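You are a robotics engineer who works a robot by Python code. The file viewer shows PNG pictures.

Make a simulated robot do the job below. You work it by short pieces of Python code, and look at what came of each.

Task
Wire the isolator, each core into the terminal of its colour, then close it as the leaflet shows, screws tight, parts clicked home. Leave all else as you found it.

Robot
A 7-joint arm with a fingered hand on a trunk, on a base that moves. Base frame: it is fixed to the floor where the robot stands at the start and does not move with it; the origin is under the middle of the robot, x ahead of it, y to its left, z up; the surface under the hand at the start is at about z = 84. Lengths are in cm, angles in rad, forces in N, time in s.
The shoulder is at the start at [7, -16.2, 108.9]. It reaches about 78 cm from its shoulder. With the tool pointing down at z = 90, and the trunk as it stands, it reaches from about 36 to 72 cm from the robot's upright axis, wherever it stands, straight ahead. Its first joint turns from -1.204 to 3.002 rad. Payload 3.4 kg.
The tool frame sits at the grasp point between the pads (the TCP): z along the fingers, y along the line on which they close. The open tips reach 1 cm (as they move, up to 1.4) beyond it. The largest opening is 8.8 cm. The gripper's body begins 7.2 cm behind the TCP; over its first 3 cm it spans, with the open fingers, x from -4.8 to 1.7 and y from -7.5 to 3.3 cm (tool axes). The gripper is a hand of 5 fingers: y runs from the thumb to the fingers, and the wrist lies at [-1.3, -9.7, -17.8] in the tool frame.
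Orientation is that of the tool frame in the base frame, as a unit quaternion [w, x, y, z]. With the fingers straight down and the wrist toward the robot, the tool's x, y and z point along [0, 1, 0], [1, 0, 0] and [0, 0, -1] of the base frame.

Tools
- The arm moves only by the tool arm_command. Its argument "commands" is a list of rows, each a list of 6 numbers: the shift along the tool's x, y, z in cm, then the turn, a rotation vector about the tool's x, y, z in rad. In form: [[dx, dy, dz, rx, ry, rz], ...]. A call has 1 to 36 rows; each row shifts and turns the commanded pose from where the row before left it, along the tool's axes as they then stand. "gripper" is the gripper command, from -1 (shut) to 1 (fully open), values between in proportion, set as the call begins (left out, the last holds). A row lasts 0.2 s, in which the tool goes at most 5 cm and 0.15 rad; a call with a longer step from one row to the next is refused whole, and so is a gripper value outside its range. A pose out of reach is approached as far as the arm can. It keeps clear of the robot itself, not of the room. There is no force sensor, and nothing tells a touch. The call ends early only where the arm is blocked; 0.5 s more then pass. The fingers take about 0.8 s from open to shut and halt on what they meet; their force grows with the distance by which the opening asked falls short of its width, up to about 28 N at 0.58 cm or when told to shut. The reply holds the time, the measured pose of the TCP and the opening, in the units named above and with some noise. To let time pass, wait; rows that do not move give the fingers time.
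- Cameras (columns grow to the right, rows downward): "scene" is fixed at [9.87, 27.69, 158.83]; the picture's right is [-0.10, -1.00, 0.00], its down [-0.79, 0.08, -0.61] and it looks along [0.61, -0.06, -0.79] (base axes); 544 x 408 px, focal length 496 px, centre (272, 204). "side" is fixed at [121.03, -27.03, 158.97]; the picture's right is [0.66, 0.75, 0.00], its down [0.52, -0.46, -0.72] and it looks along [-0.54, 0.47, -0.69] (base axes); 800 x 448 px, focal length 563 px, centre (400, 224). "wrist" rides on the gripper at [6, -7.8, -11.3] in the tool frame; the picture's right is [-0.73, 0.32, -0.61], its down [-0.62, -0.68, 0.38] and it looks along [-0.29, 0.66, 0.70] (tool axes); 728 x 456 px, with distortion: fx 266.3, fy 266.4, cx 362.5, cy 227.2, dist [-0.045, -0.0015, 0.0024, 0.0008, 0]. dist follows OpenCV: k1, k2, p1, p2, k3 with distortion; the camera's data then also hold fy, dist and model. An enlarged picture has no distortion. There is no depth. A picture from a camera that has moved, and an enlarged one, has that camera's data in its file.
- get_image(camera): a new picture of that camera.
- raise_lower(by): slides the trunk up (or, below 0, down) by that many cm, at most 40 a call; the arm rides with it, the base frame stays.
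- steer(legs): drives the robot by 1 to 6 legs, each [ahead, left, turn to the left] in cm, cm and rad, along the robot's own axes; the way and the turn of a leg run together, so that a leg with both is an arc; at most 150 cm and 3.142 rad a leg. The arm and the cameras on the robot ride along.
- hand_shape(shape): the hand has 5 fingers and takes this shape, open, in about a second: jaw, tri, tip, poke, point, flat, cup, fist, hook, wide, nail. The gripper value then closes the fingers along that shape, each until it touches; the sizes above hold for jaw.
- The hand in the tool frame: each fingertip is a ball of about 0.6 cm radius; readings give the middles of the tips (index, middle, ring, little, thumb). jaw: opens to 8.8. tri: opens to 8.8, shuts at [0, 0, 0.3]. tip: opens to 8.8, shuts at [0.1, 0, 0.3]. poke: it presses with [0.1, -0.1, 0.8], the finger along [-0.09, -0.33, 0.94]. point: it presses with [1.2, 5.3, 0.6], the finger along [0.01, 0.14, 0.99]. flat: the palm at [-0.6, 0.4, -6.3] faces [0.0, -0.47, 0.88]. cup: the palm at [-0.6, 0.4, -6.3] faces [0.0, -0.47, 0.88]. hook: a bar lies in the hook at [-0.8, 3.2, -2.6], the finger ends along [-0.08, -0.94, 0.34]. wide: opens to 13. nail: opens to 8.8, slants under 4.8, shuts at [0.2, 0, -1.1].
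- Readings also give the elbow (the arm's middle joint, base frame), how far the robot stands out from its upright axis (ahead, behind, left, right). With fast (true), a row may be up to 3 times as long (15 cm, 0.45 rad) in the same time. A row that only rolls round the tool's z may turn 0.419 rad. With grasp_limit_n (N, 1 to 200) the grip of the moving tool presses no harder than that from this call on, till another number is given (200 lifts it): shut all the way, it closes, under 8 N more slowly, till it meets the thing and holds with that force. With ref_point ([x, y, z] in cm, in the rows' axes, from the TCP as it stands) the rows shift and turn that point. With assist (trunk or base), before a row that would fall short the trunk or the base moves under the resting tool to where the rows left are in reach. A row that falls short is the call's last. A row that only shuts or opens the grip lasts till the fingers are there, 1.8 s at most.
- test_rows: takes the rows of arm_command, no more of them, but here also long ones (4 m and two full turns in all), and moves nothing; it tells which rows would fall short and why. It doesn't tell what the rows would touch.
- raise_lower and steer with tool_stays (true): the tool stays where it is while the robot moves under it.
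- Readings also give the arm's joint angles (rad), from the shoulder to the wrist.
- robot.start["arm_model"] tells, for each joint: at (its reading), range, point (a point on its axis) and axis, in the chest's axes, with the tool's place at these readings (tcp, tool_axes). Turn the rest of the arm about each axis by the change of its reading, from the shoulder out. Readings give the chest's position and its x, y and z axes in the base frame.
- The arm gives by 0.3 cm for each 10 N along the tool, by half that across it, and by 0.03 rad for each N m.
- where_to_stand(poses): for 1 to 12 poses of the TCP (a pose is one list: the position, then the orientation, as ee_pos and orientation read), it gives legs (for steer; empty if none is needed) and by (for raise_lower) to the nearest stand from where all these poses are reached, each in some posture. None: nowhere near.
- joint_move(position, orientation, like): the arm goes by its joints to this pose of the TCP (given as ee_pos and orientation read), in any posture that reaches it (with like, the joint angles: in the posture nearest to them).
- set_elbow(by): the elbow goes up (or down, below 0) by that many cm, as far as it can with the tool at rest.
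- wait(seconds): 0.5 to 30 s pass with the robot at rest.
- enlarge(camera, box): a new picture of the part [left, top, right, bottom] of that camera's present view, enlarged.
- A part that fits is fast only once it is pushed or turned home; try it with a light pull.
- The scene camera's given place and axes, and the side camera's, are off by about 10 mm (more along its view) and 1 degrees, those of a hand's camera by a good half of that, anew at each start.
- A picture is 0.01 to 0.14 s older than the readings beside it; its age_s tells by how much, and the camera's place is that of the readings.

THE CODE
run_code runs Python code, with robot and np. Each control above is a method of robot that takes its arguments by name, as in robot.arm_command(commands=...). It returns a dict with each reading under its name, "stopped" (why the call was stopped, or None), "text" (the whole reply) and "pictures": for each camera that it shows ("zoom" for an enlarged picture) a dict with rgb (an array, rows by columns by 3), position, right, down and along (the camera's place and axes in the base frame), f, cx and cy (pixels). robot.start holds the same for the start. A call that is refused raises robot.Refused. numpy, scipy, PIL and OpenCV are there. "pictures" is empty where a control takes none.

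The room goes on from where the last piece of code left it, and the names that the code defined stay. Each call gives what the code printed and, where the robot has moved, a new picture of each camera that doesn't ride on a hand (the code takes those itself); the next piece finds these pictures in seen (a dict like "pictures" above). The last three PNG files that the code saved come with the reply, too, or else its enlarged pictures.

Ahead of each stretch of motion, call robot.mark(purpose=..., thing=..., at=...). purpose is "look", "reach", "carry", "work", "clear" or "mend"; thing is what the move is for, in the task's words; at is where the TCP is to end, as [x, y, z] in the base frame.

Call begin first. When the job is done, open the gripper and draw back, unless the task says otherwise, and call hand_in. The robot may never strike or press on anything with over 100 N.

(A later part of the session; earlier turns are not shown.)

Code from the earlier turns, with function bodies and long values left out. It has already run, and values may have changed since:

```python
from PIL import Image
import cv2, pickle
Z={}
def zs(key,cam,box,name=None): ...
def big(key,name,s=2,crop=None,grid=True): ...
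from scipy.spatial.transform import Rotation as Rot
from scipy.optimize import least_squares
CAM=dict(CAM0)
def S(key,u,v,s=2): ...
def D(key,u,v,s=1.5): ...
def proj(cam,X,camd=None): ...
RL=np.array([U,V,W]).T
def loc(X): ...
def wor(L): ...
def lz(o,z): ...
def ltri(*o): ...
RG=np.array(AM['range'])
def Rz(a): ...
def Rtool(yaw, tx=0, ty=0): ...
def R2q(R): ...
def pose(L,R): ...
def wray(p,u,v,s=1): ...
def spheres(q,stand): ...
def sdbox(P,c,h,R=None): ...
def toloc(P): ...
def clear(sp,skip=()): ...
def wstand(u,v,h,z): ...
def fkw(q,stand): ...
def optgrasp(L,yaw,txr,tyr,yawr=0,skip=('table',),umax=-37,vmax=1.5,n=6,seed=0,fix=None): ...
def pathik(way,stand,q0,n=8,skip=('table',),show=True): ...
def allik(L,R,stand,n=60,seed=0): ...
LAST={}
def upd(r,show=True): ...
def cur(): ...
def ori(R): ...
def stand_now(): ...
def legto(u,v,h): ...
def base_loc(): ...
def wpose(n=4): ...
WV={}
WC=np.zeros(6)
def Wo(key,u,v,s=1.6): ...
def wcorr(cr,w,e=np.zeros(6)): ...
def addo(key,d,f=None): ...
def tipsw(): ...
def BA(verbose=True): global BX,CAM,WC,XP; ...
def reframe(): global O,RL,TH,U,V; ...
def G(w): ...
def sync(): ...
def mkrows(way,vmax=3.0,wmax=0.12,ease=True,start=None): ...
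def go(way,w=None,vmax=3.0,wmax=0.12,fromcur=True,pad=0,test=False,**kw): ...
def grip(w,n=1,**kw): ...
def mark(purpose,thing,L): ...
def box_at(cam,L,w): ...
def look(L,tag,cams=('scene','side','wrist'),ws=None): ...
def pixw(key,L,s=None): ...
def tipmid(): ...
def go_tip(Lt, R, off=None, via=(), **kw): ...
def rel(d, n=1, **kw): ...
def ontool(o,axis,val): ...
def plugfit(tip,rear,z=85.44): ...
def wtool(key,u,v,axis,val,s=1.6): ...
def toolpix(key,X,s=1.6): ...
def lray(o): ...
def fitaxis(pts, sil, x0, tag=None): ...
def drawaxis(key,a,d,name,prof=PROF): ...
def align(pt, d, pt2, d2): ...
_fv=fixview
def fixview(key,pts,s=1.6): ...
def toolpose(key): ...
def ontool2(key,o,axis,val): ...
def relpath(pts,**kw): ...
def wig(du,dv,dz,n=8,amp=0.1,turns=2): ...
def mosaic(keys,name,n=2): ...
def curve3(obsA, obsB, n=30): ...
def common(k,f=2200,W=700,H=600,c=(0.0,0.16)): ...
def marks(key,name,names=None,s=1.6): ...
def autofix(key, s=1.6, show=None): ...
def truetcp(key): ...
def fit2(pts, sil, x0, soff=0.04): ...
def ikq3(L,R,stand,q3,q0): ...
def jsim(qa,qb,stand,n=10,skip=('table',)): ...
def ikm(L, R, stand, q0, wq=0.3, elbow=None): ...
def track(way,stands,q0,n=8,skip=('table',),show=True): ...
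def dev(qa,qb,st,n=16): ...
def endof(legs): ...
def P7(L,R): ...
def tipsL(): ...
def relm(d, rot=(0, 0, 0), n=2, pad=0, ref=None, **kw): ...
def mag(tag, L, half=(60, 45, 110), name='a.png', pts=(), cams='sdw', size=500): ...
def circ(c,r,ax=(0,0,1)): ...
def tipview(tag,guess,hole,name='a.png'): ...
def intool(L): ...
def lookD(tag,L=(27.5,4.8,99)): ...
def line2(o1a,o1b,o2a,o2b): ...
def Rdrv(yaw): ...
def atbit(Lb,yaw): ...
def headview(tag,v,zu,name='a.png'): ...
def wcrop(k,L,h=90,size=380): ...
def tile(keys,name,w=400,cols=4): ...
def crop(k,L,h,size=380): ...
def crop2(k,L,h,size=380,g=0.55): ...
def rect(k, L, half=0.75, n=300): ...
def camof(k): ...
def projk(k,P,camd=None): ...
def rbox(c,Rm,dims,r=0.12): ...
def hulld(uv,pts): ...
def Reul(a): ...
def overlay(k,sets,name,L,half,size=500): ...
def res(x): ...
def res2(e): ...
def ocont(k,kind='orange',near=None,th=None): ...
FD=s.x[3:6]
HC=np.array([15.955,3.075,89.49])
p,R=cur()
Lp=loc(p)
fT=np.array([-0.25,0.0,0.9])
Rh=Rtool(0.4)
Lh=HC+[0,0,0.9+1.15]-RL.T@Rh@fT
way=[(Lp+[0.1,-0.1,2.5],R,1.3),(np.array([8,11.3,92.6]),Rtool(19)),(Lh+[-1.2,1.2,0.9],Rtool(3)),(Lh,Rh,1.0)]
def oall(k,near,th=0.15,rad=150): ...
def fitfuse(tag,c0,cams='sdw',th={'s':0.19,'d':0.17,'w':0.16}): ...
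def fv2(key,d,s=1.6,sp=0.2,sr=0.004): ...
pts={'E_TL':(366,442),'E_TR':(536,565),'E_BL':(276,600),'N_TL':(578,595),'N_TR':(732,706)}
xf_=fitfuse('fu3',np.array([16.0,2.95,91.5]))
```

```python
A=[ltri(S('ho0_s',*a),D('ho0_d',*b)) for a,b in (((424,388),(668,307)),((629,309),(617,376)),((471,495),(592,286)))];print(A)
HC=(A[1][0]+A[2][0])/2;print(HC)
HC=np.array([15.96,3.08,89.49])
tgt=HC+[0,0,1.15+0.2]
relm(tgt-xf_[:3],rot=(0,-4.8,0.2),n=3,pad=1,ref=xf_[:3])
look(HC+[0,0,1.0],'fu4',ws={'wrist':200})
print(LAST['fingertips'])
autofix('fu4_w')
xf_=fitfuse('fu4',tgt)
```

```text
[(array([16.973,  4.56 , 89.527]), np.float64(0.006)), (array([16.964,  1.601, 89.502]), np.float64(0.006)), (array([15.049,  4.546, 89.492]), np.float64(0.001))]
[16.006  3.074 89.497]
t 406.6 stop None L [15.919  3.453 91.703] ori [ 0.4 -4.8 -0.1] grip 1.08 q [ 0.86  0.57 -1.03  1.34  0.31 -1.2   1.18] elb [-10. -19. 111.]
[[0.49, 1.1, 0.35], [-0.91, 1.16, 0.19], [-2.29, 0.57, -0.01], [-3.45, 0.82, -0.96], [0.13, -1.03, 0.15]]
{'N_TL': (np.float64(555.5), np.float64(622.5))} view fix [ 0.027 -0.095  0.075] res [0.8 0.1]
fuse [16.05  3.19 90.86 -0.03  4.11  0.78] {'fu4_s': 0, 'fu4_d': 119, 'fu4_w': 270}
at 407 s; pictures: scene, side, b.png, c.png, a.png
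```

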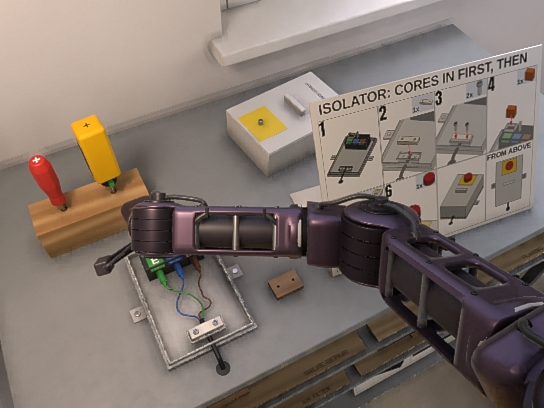

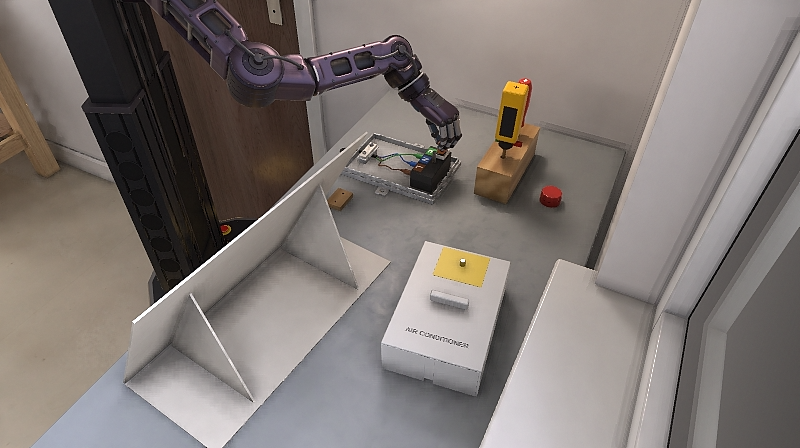

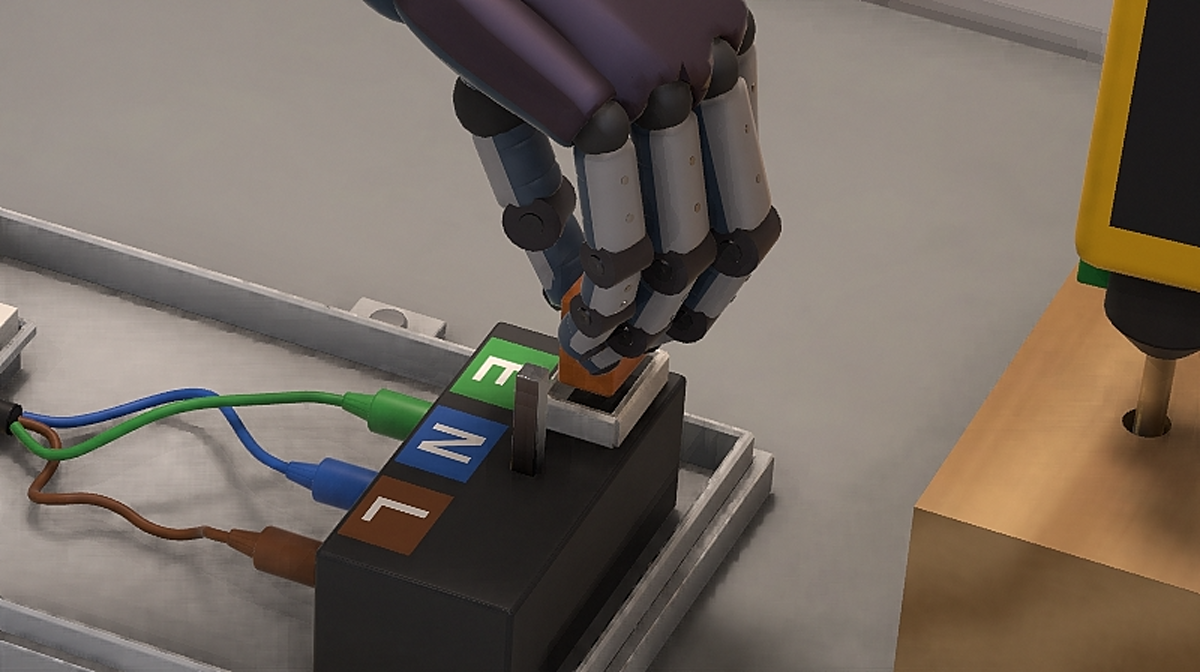

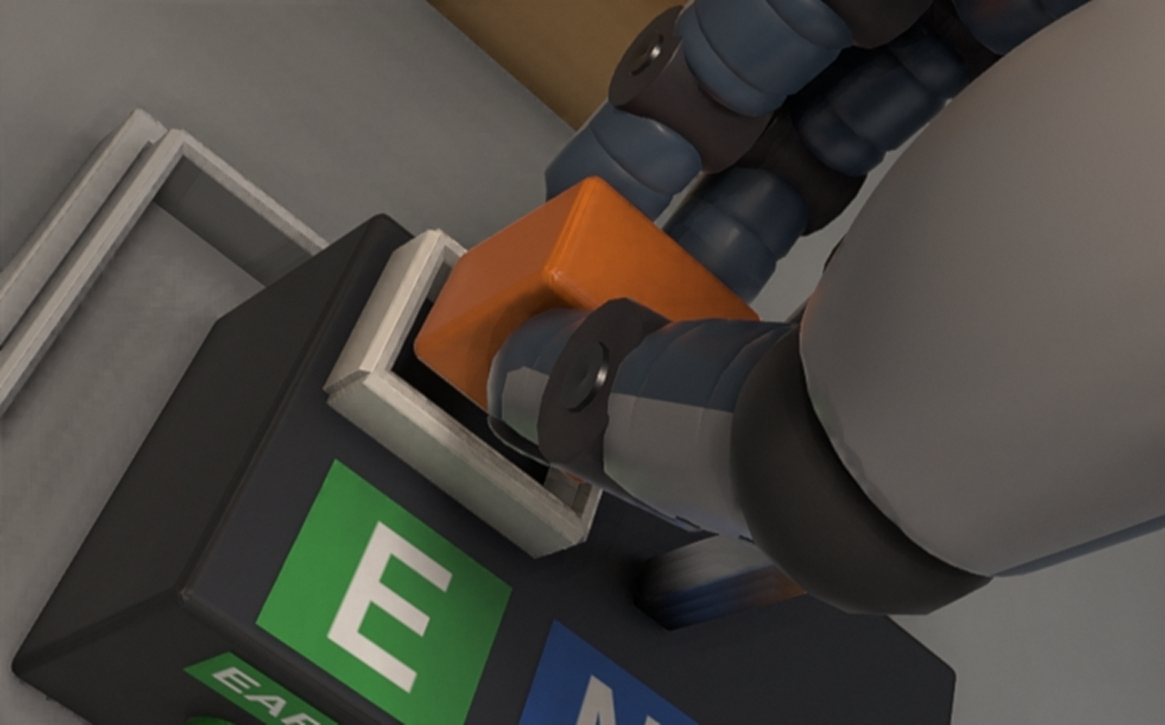

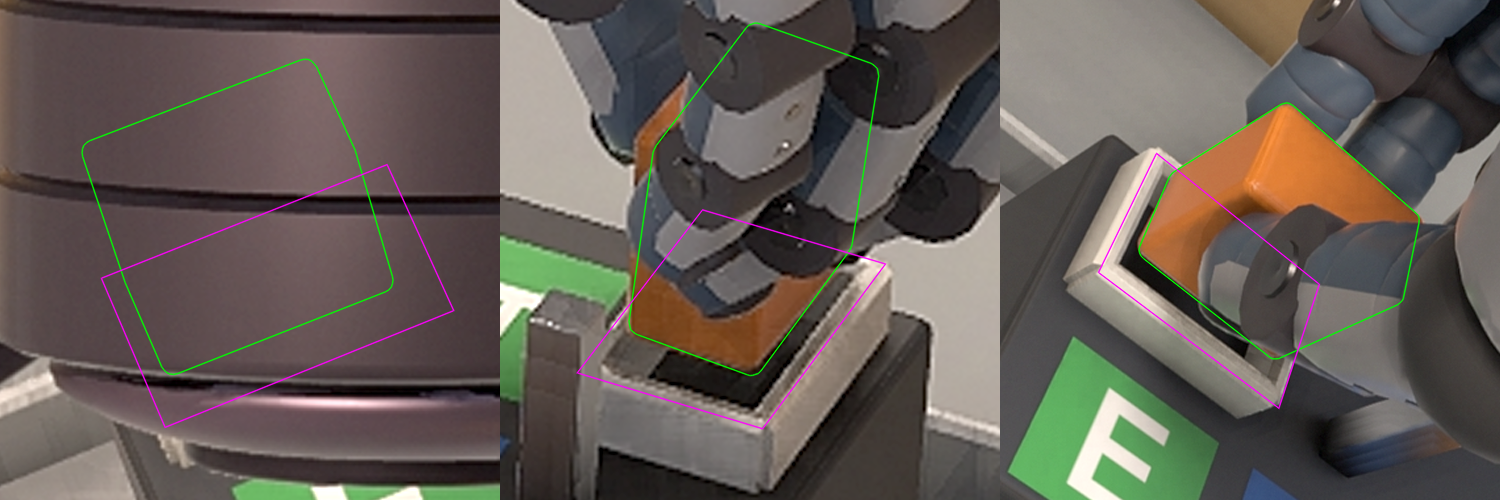

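```python
HC=np.array([16.0,3.08,89.5])
fv2('fu4_w',{'E_TL':(336,459),'E_TR':(512,589),'E_BL':(256,623),'N_TL':(555,620)})
xf_=fitfuse('fu4',np.array([15.95,3.2,90.9]),cams='dw')
```

```text
view fix [ 0.041 -0.22  -0.015] [-0.094 -0.023  0.218] res [-0.7  0.2 -0.1 -0.5  0.7  0.7  0.1 -0.5]
fuse [16.    3.15 90.87 -0.86  0.1  -0.65] {'fu4_d': 121, 'fu4_w': 290}
at 407 s; pictures: a.png
```

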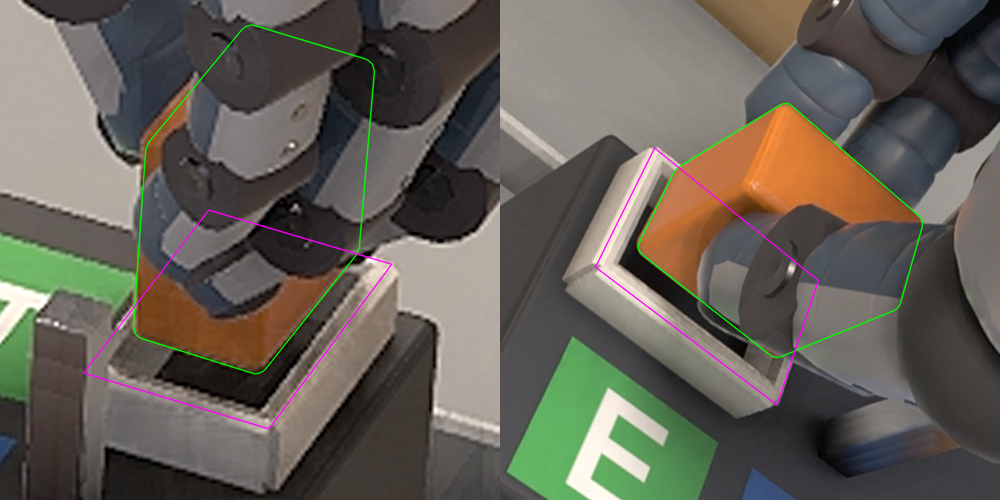

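```python
mark('work','fuse',loc(cur()[0])-[0,0,1.0])
relpath([[0,-0.08,-0.2],[0,-0.09,-0.5],[0,-0.09,-0.8],[0,-0.09,-1.05]],grasp_limit_n=25)
look(HC+[0,0,0.6],'fu5',cams=('side','wrist'),ws={'wrist':200})
print(LAST['fingertips'])
```

```text
t 407.9 stop None L [15.778  3.478 91.023] ori [ 0.4 -5.  -0.1] grip 0.9 q [ 0.85  0.56 -1.03  1.32  0.3  -1.18  1.19] elb [-10. -19. 111.]
[[0.49, 0.95, 0.29], [-0.91, 1.07, 0.28], [-2.26, 0.55, 0.04], [-3.5, 0.63, -1.08], [0.04, -1.0, 0.19]]
at 408 s; pictures: scene, side, a.png, b.png
```

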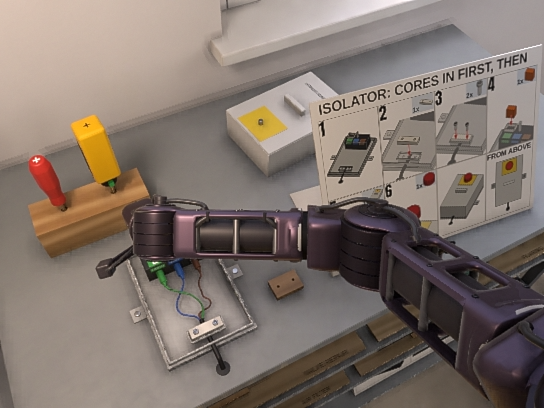

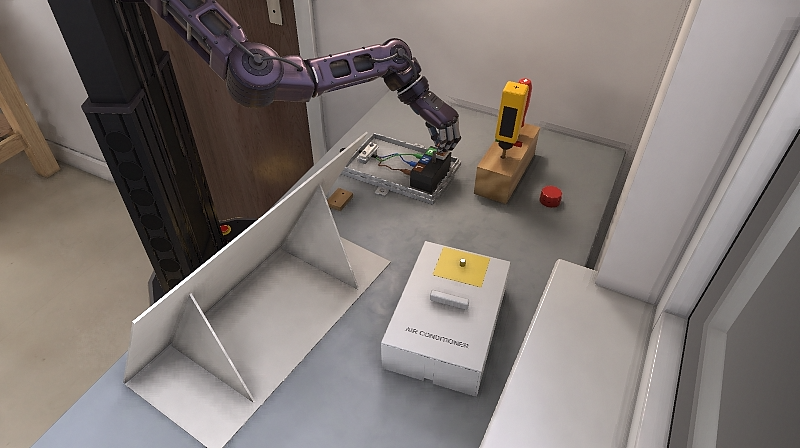

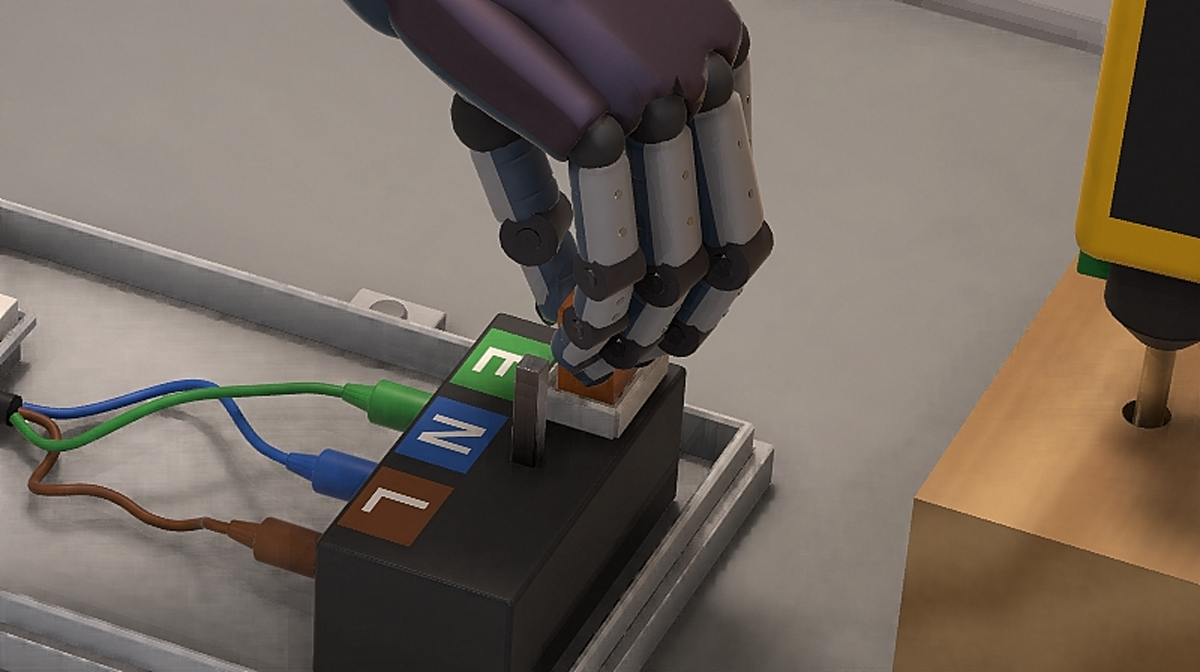

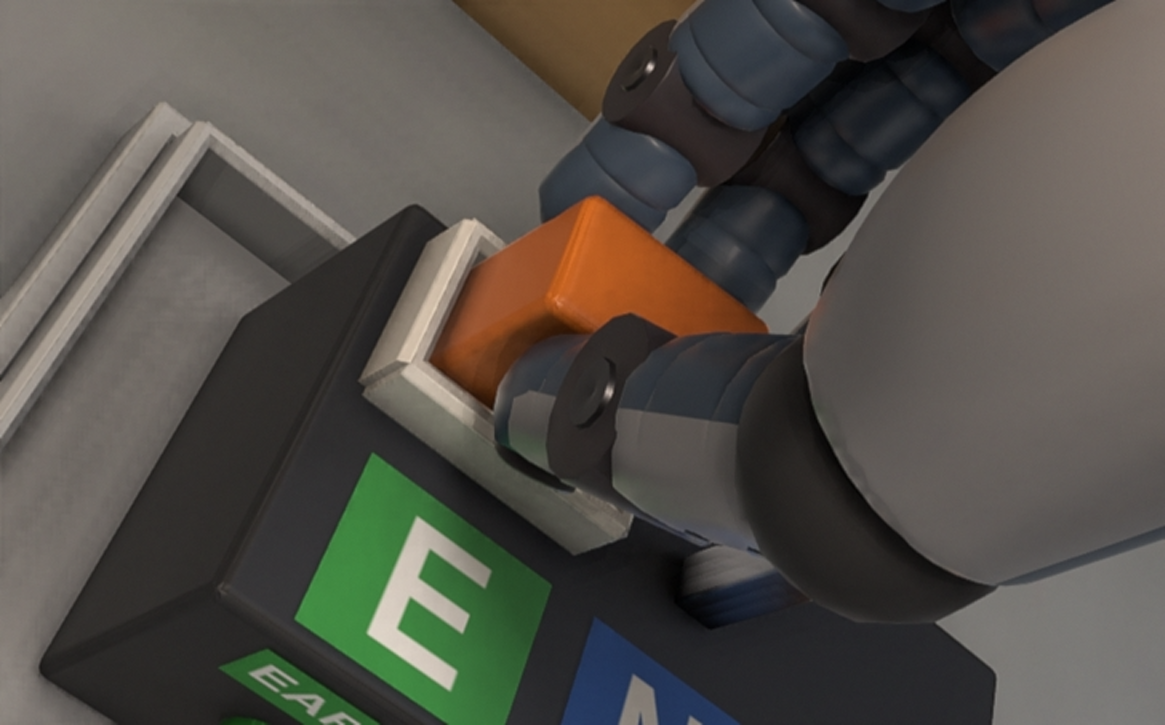

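```python
def ecorn(k,s=1.6):
    # corners of the green E label and the blue N label in a wrist picture
    im=cv2.resize(np.asarray(Z[k]['rgb']).astype(np.uint8),None,fx=s,fy=s,interpolation=cv2.INTER_CUBIC).astype(float)
    vid=camof(k);CAM[vid]=wcorr(WV[vid],WC);out={}
    M={'E':(im[...,1]-im[...,0])>22,'N':(im[...,2]-im[...,0])>30}
    for lab in 'EN':
        nm=[lab+'_'+c for c in ('TL','TR','BR','BL')];P=np.array([pixw(k,loc(XP[n])) for n in nm])
        n_,lb=cv2.connectedComponents(M[lab].astype(np.uint8));poly=np.zeros(lb.shape,np.uint8);cv2.fillPoly(poly,[P.astype(np.int32)],1)
        cnt=np.bincount(lb[poly>0],minlength=n_);cnt[0]=0
        if cnt.max()<200: continue
        ys,xs=np.nonzero(lb==cnt.argmax());Q=np.c_[xs,ys]+0.5
        for i,n in enumerate(nm):
            if not(15<P[i,0]<im.shape[1]-15 and 25<P[i,1]<im.shape[0]-25): continue
            e1=P[i]-P[i-1];e2=P[i]-P[(i+1)%4];dv=e1/np.linalg.norm(e1)+e2/np.linalg.norm(e2);q=Q[(Q@dv).argmax()]
            if np.linalg.norm(q-P[i])<35: out[n]=tuple(q)
    fv2(k,out)
def fusez(k):
    ecorn(k);C=oall(k,None,0.16);x=np.array([16.0,3.08,90.1])
    for lim in (14,6,3,2):
        P=rbox(x,np.eye(3),FD);uv=projk(k,P);top=projk(k,x+[0.7,1.19,1.15])[0]
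        sel=C[(np.abs(hulld(uv,C))<lim)&(np.linalg.norm(C-top,axis=1)<115)]
        x=least_squares(lambda x:np.r_[hulld(projk(k,rbox(x,np.eye(3),FD)),sel),(x[:2]-[16,3.08])/[0.004,0.001]],x,loss='soft_l1',f_scale=lim).x
    print(k,'fuse centre',x.round(3),'bottom',round(x[2]-FD[2]/2,3))
fusez('fu5_w')
relpath([[0.05,-0.05,-0.3],[0.1,-0.08,-0.6]],grasp_limit_n=200)
look(HC+[0,0,0.6],'fu6',cams=('side','wrist'),ws={'wrist':200})
print(LAST['fingertips']);fusez('fu6_w')
```

```text
view fix [-0.02  -0.142 -0.106] [-0.04   0.011  0.211] res [-0.2 -0.1  0.3  0.3  0.4  0.9 -0.5 -1.2]
fu5_w fuse centre [15.978  3.079 90.26 ] bottom 89.111
t 408.8 stop None L [16.098  3.52  90.543] ori [ 0.5 -5.1  0.1] grip 0.97 q [ 0.84  0.56 -1.03  1.31  0.3  -1.16  1.19] elb [-11. -19. 111.]
[[0.42, 1.16, 0.3], [-0.91, 1.07, 0.28], [-2.26, 0.55, 0.04], [-3.5, 0.63, -1.08], [0.04, -1.0, 0.19]]
view fix [-0.082 -0.127 -0.054] [-0.084 -0.004  0.167] res [-0.4  0.2  0.6  0.8  0.1  0.5 -0.3 -1.5]
fu6_w fuse centre [15.964  3.079 89.977] bottom 88.827
at 409 s; pictures: scene, side, a.png, b.png
```

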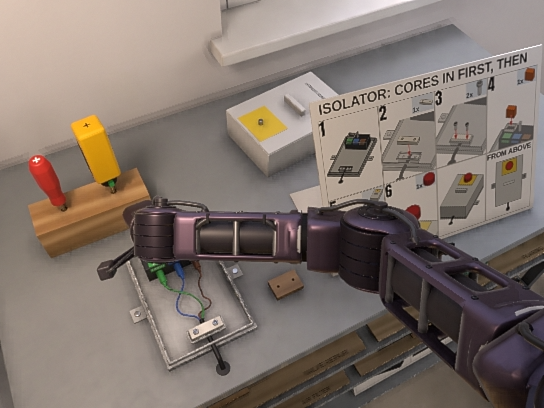

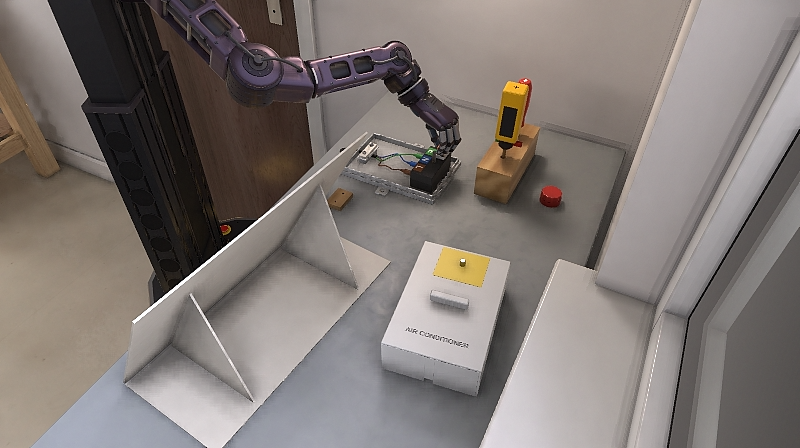

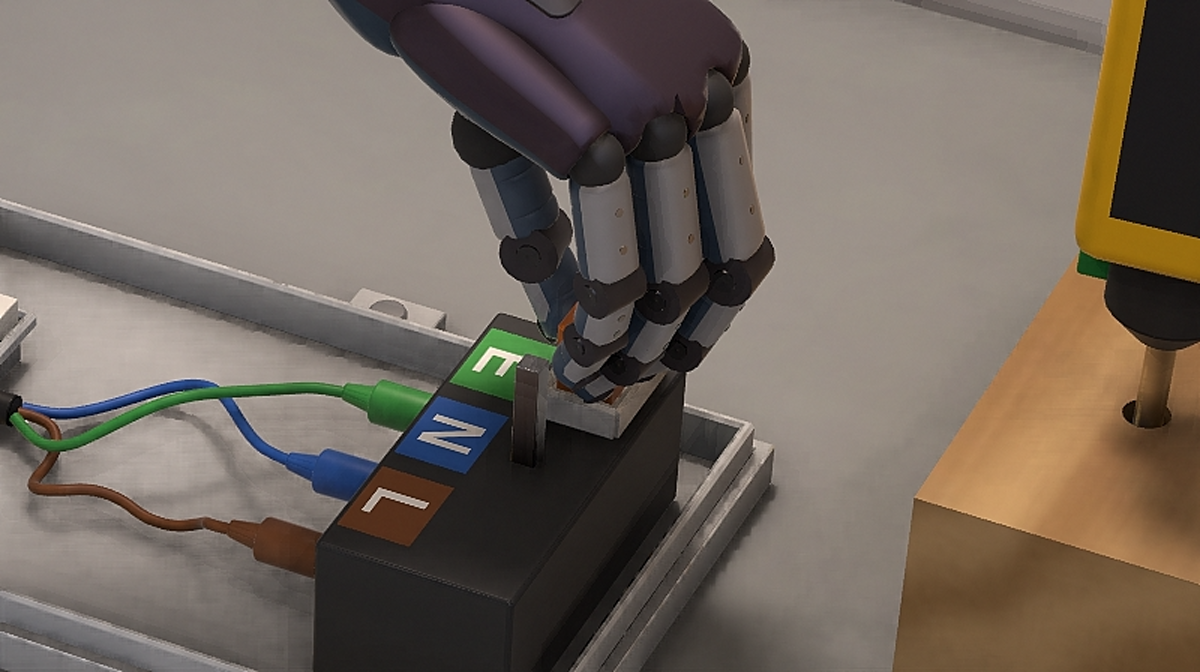

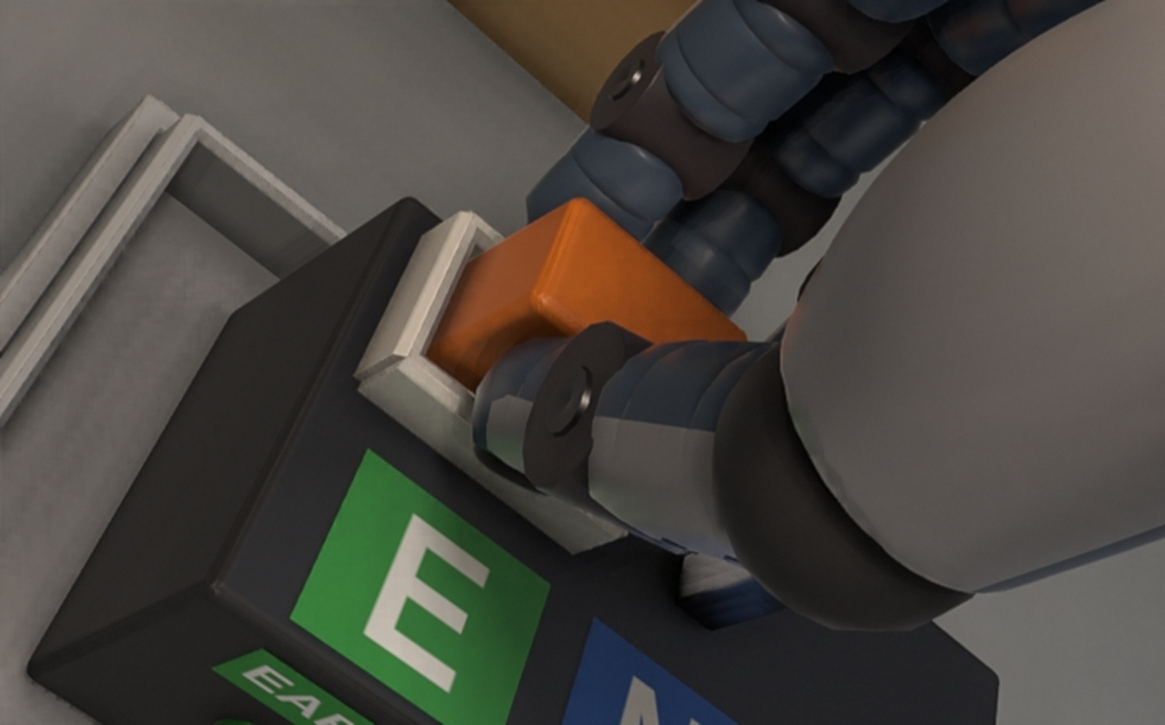

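```python
relpath([[0,0,0.45],[0,0,0.75],[0,0,1.0]],grasp_limit_n=3)
look(HC+[0,0,0.6],'fu7',cams=('side','wrist'),ws={'wrist':200})
print(LAST['fingertips']);fusez('fu7_w')
```

```text
t 409.9 stop None L [15.953  3.299 90.923] ori [ 0.4 -4.8 -0.1] grip 0.92 q [ 0.85  0.57 -1.02  1.32  0.3  -1.18  1.18] elb [-10. -19. 111.]
[[0.46, 1.15, 0.27], [-0.91, 1.07, 0.28], [-2.26, 0.55, 0.04], [-3.5, 0.63, -1.08], [0.01, -1.21, 0.34]]
view fix [-0.074 -0.151 -0.071] [-0.072  0.008  0.24 ] res [-0.5 -0.   0.6  0.4  0.4  0.9 -0.5 -1.4]
fu7_w fuse centre [15.947  3.079 89.998] bottom 88.848
at 410 s; pictures: scene, side, a.png, b.png
```

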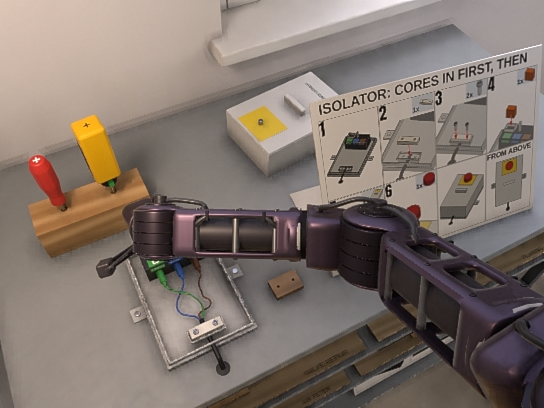

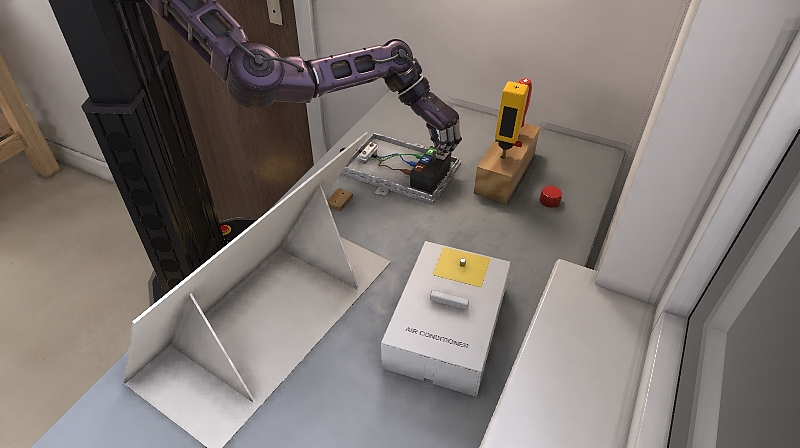

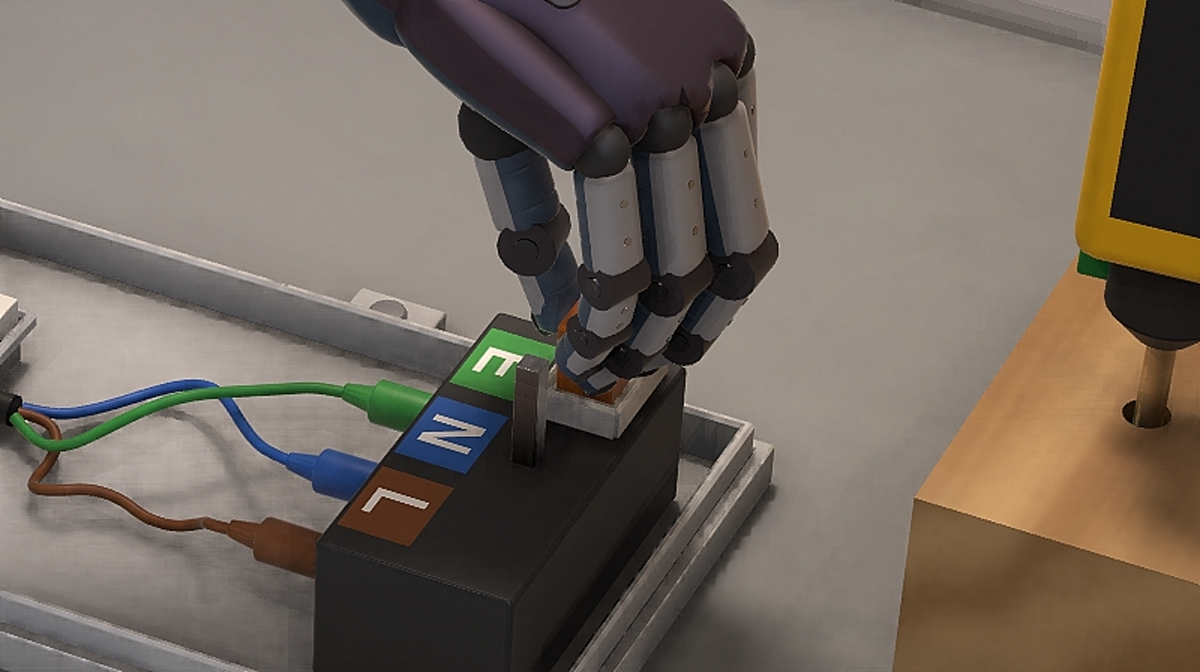

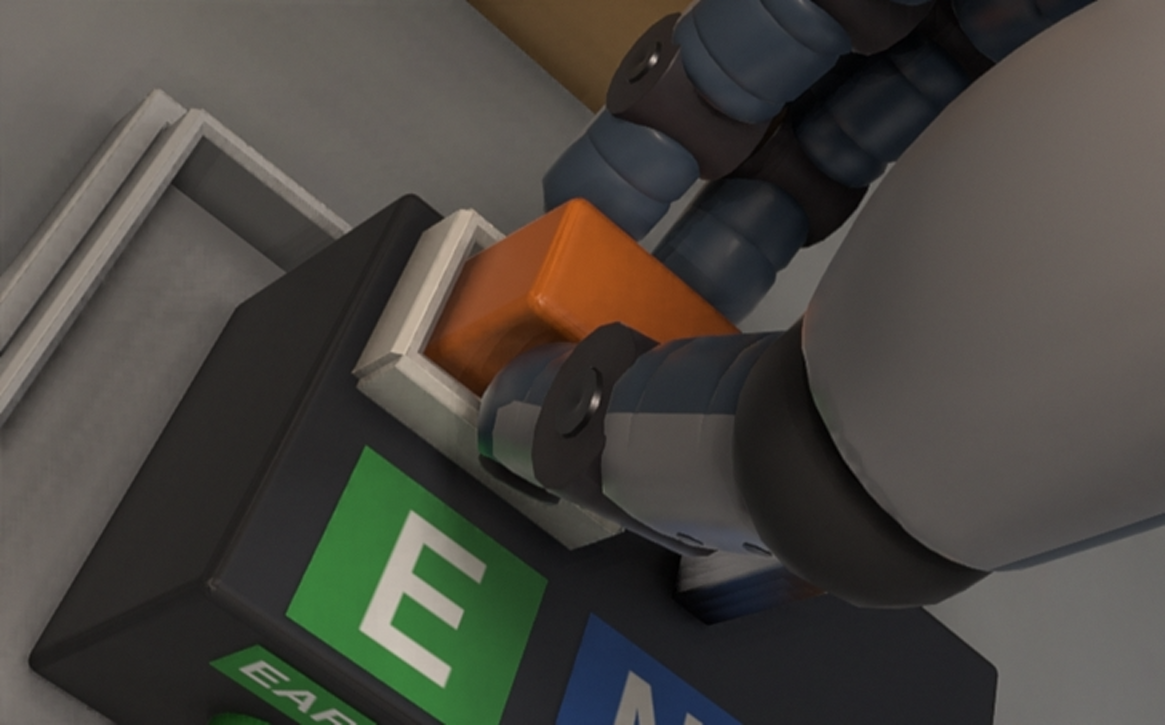

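```python
zs('cv0_d','side',[372,230,522,400][:2]+[372+150,230+84]);big('cv0_d','a.png',1.5)
zs('cv1_d','side',[340,232,640,400]);big('cv1_d','b.png',1.5)
zs('cv0_s','scene',[215,60,355,165]);big('cv0_s','c.png',2)
```

```text
at 410 s; pictures: a.png, b.png, c.png
```

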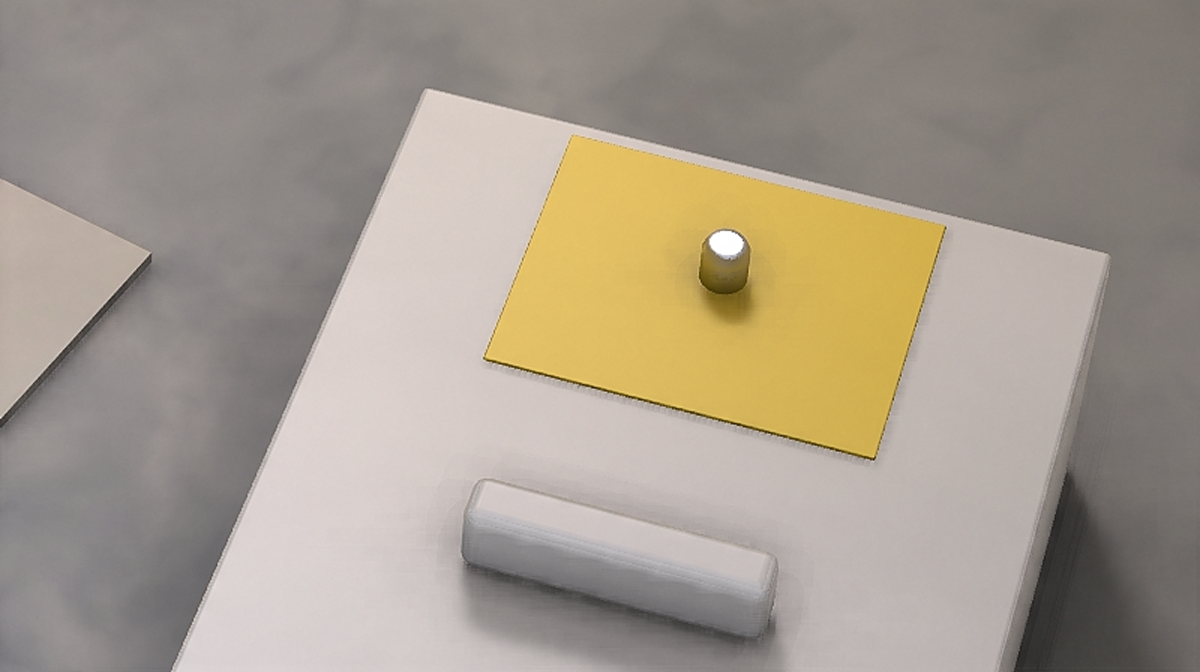

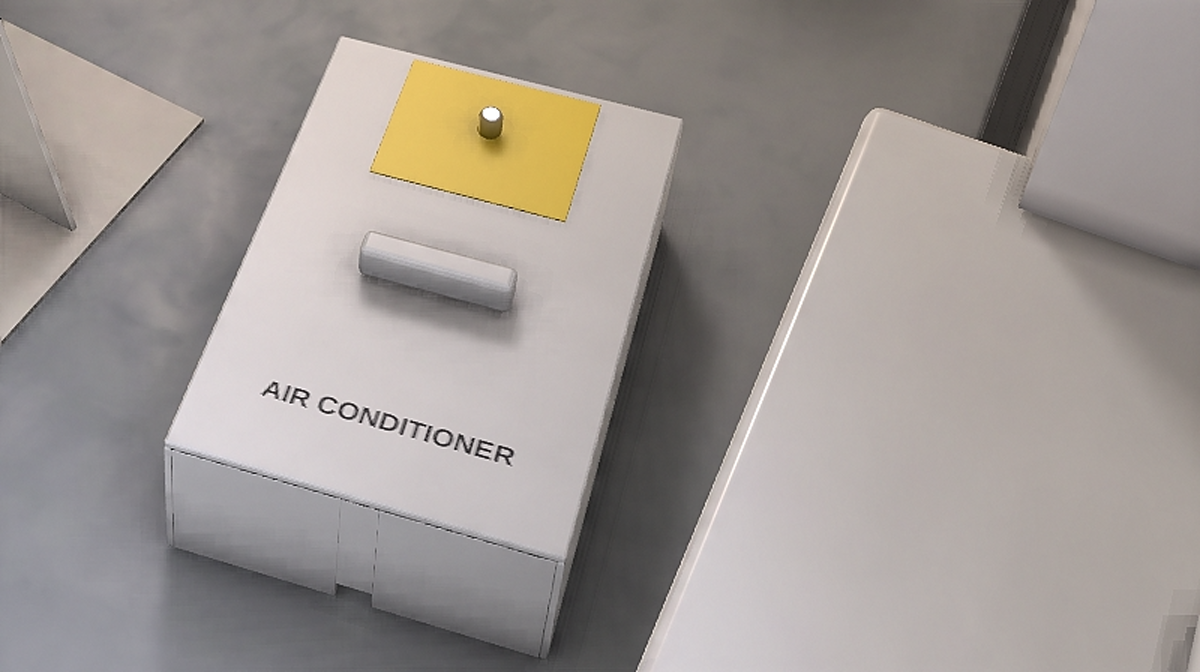

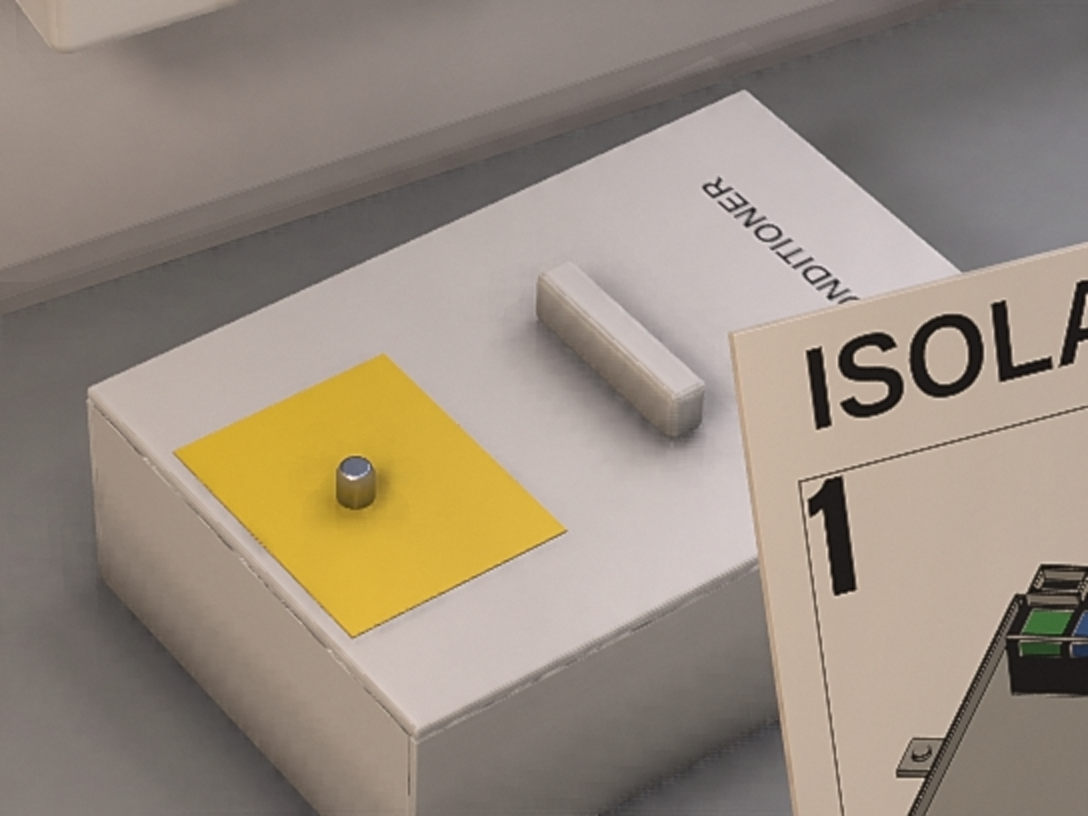

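```python
pp={'y1':((175,452),(946,227)),'y2':((384,353),(875,459)),'y3':((567,531),(484,358)),'y4':((354,637),(573,135)),'stud':((355,467),(726,243)),
 'c1':((88,391),(1110,255)),'c4':((415,733),(426,89)),'h1':((539,276),(775,555)),'h2':((570,263),(763,585)),'h3':((704,383),(467,510)),'h4':((674,398),(481,478))}
CV={}
for n,(a,b) in pp.items(): CV[n],e=ltri(S('cv0_s',*a),D('cv0_d',*b));print(n,CV[n],e)
CV['c2'],e=ltri(S('cv0_s',744,90),D('cv1_d',565,560));print('c2',CV['c2'],e)
CV['c3']=lz(D('cv1_d',165,444),CV['c2'][2]);print('c3',CV['c3'])
print('bottom',lz(D('cv1_d',546,659),84.32),lz(D('cv1_d',167,545),84.32),'notch',lz(D('cv1_d',335,596),84.32),lz(D('cv1_d',372,607),84.32))
cc=np.mean([CV[k] for k in ('c1','c2','c3','c4')],0);a=(CV['c1']+CV['c4']-CV['c2']-CV['c3']);b=(CV['y1']+CV['y2']-CV['y3']-CV['y4']);b2=CV['c1']+CV['c2']-CV['c3']-CV['c4']
print(cc,np.degrees(np.arctan2(a[1],a[0])),np.degrees(np.arctan2(b[1],b[0]))+90,np.degrees(np.arctan2(b2[1],b2[0]))+90,np.linalg.norm(a)/2,np.linalg.norm(b2)/2)
Rc_=Reul([98.2,0,0])
for n in CV: print(n,((CV[n]-cc)@Rc_).round(2))
```

```text
y1 [ 35.588 -22.331  91.156] 0.028
y2 [ 36.512 -28.796  91.171] 0.007
y3 [ 28.612 -29.885  91.155] 0.009
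y4 [ 27.709 -23.429  91.17 ] 0.028
stud [ 32.034 -25.69   92.187] 0.012
c1 [ 38.819 -21.375  90.985] 0.025
c4 [ 24.338 -23.392  90.971] 0.007
h1 [ 35.957 -33.021  92.575] 0.013
h2 [ 36.008 -33.91   92.671] 0.068
h3 [ 30.388 -34.747  92.682] 0.01
h4 [ 30.291 -33.841  92.609] 0.01
c2 [ 41.862 -42.839  91.032] 0.002
c3 [ 27.388 -44.918  91.032]
bottom [ 41.862 -42.804  84.32 ] [ 27.326 -44.891  84.32 ] notch [ 33.921 -43.963  84.32 ] [ 35.338 -43.754  84.32 ]
[ 33.102 -33.131  91.005] 98.06599202880018 97.89139332421011 98.05305435850806 21.709625313500954 14.62152499085141
y1 [10.34 -4.    0.15]
y2 [ 3.8  -3.99  0.17]
y3 [3.85 3.98 0.15]
y4 [10.37  3.95  0.17]
stud [ 7.52 -0.    1.18]
c1 [10.82 -7.34 -0.02]
c4 [10.89  7.28 -0.03]
h1 [-0.3  -2.84  1.57]
h2 [-1.19 -2.77  1.67]
h3 [-1.21  2.92  1.68]
h4 [-0.3   2.88  1.6 ]
c2 [-10.86  -7.29   0.03]
c3 [-10.85   7.34   0.03]
at 410 s; pictures: none, as the robot has not moved
```

```python
CC=np.array([33.10,-33.13,91.12]);CY=98.05
Rc_=Reul([CY,0,0]);HB=CC+Rc_@[-0.75,0,0]
LP=HB+RL.T@Rtool(CY)[:,0]*0.3+[0,0,1.1];print(LP)
LQ=np.array([7.975-0.75,0.3,92.9])
q0=np.array(LAST['joint angles']);st0=stand_now()
def evalway(way,stands,q0,n=5,skip=('table','cover','block')):
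    q=np.array(q0,float);mn={};emax=0;mar=9;qs=[];
    if not isinstance(stands,list): stands=[stands]*len(way)
    for (L0,R0),(L1,R1),s0,s1 in zip(way[:-1],way[1:],stands[:-1],stands[1:]):
        rv=Rot.from_matrix(R1@R0.T).as_rotvec()
        for t in np.linspace(0,1,n+1)[1:]:
            st=tuple(np.array(s0)*(1-t)+np.array(s1)*t)
            q,e,P=ikm(np.array(L0)*(1-t)+np.array(L1)*t,Rot.from_rotvec(rv*t).as_matrix()@R0,st,q);emax=max(e,emax)
            mar=min(mar,(q-RG[:,0]).min(),(RG[:,1]-q).min())
            for k,v in clear(spheres(q,st),skip).items(): mn[k]=min(mn.get(k,99),float(v.min()))
        qs.append(q.copy())
    return emax,mar,mn,qs
import time;t0=time.time()
Lup=np.array([15.9,3.3,101.]);Rup=Rtool(10)
for v,h,z in [(-30,55,128),(-30,65,128),(-36,55,128),(-36,65,128),(-42,55,128),(-42,65,128),(-36,72,128),(-24,65,128),(-36,65,120),(-36,65,136)]:
    st=wstand(-37,v,h,z)
    way=[(loc(cur()[0]),cur()[1]),(Lup,Rup),(Lup,Rup),(np.array([24,-14,104.]),Rtool(50)),(LP+[0,0,6],Rtool(CY)),(LP,Rtool(CY)),(LP+[0,0,8.5],Rtool(CY)),(np.array([20,-13,101.5]),Rtool(50)),(LQ+[0,0,8],Rtool(0)),(LQ,Rtool(0))]
    e,mar,mn,qs=evalway(way,[st0,st0]+[st]*8,q0)
    print((v,h,z),'err %.2f mar %.2f'%(e,mar),{k:round(x,1) for k,x in mn.items() if x<5},'pick',qs[4].round(2),'place',qs[-1].round(2))
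print(time.time()-t0)
```

```text
[ 32.908 -33.915  92.22 ]
(-30, 55, 128) err 1.27 mar 0.05 {'leaf': 1.5} pick [ 0.93  1.13 -1.63  0.2   2.81 -1.35 -1.98] place [ 1.67  0.48 -2.37  1.76  0.99 -1.28  2.5 ]
(-30, 65, 128) err 3.97 mar 0.05 {'leaf': 1.6} pick [ 1.73  1.65 -2.51  0.88  2.81 -0.96 -1.89] place [ 1.73  0.69 -2.49  1.88  0.95 -1.27  2.59]
(-36, 55, 128) err 0.79 mar 0.05 {'leaf': 1.6} pick [ 1.03  1.04 -1.72  0.2   2.81 -1.31 -1.89] place [ 1.6   0.36 -2.28  1.49  1.08 -1.27  2.35]
(-36, 65, 128) err 0.74 mar 0.05 {'leaf': 1.6} pick [ 0.71  1.22 -1.38  0.2   2.8  -1.34 -1.94] place [ 1.66  0.58 -2.37  1.64  1.05 -1.26  2.45]
(-42, 55, 128) err 0.74 mar 0.05 {'leaf': 1.6} pick [ 1.02  0.94 -1.22  0.2   2.28 -1.28 -1.76] place [ 1.52  0.21 -2.19  1.15  1.15 -1.25  2.15]
(-42, 65, 128) err 0.47 mar 0.05 {'leaf': 1.6} pick [ 0.89  1.14 -1.56  0.2   2.81 -1.29 -1.85] place [ 1.58  0.45 -2.26  1.35  1.13 -1.25  2.28]
(-36, 72, 128) err 1.82 mar 0.05 {'leaf': -0.5} pick [ 2.88  2.01 -2.51  0.59  1.71 -1.36 -1.69] place [ 1.71  0.73 -2.46  1.73  1.03 -1.25  2.51]
(-24, 65, 128) err 3.33 mar 0.05 {'leaf': 0.1} pick [ 2.72  1.98 -2.51  0.57  1.85 -1.36 -1.85] place [ 1.73  0.87 -2.51  2.08  0.79 -1.36  2.64]
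(-36, 65, 120) err 11.95 mar 0.05 {'leaf': 0.5} pick [ 1.03  1.47 -1.56  0.56  2.68 -1.31 -1.76] place [-1.1   2.51  0.57  1.87  1.21 -1.15  2.41]
(-36, 65, 136) err 14.14 mar 0.05 {'leaf': 3.3, 'yellow': -0.7} pick [ 0.51  1.11 -1.18  0.2   2.79 -1.16 -2.02] place [ 1.07  0.01 -2.04  0.09  1.27 -1.2   1.6 ]
56.98583507537842
at 410 s; pictures: none, as the robot has not moved
```

```python
im=np.asarray(robot.start['pictures']['scene']['rgb']).astype(np.uint8);Image.fromarray(cv2.resize((255*(im/255.)**0.6).astype(np.uint8),None,fx=2,fy=2,interpolation=cv2.INTER_CUBIC)).save('a.png')
zs('fl_s','scene',[384,288,544,408]);im=np.asarray(Z['fl_s']['rgb']);Image.fromarray(cv2.resize((255*(im/255.)**0.6).astype(np.uint8),None,fx=2,fy=2,interpolation=cv2.INTER_CUBIC)).save('b.png')
im=np.asarray(robot.start['pictures']['wrist']['rgb']).astype(np.uint8);Image.fromarray(cv2.resize((255*(im/255.)**0.6).astype(np.uint8),None,fx=1.6,fy=1.6,interpolation=cv2.INTER_CUBIC)).save('c.png')
print(loc([0,0,0]),loc(CAM['scene'][0]),loc(CAM['side'][0]),len(WV),list(WV)[:30])
```

```text
[-51.532 -14.468   0.113] [-31.527   6.812 158.799] [ 50.447 -85.44  159.113] 142 ['w@42.23,40.66,122.65', 'w@43.90,21.16,106.51', 'w@46.36,23.26,96.05', 'w@46.70,23.50,94.27', 'w@46.69,23.47,94.23', 'w@46.68,22.46,97.05', 'w@43.72,23.75,95.99', 'w@43.57,23.76,94.17', 'w@43.60,23.79,94.16', 'w@44.59,22.90,95.29', 'w@45.76,22.67,95.26', 'w@47.40,23.18,95.90', 'w@48.95,23.75,96.22', 'w@47.15,22.46,97.33', 'w@45.83,23.04,95.09', 'w@46.57,23.14,95.89', 'w@47.00,23.43,95.73', 'w@46.66,23.20,95.77', 'w@46.38,23.05,95.90', 'w@46.98,23.31,96.17', 'w@47.28,23.59,95.57', 'w@47.49,23.45,95.79', 'w@47.64,23.76,95.80', 'w@47.01,23.26,95.84', 'w@47.58,23.46,95.88', 'w@47.84,23.75,95.88', 'w@48.47,23.78,95.76', 'w@41.83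,30.41,96.08', 'w@41.56,29.93,94.30', 'w@44.12,25.40,95.46']
at 410 s; pictures: a.png, b.png, c.png
```

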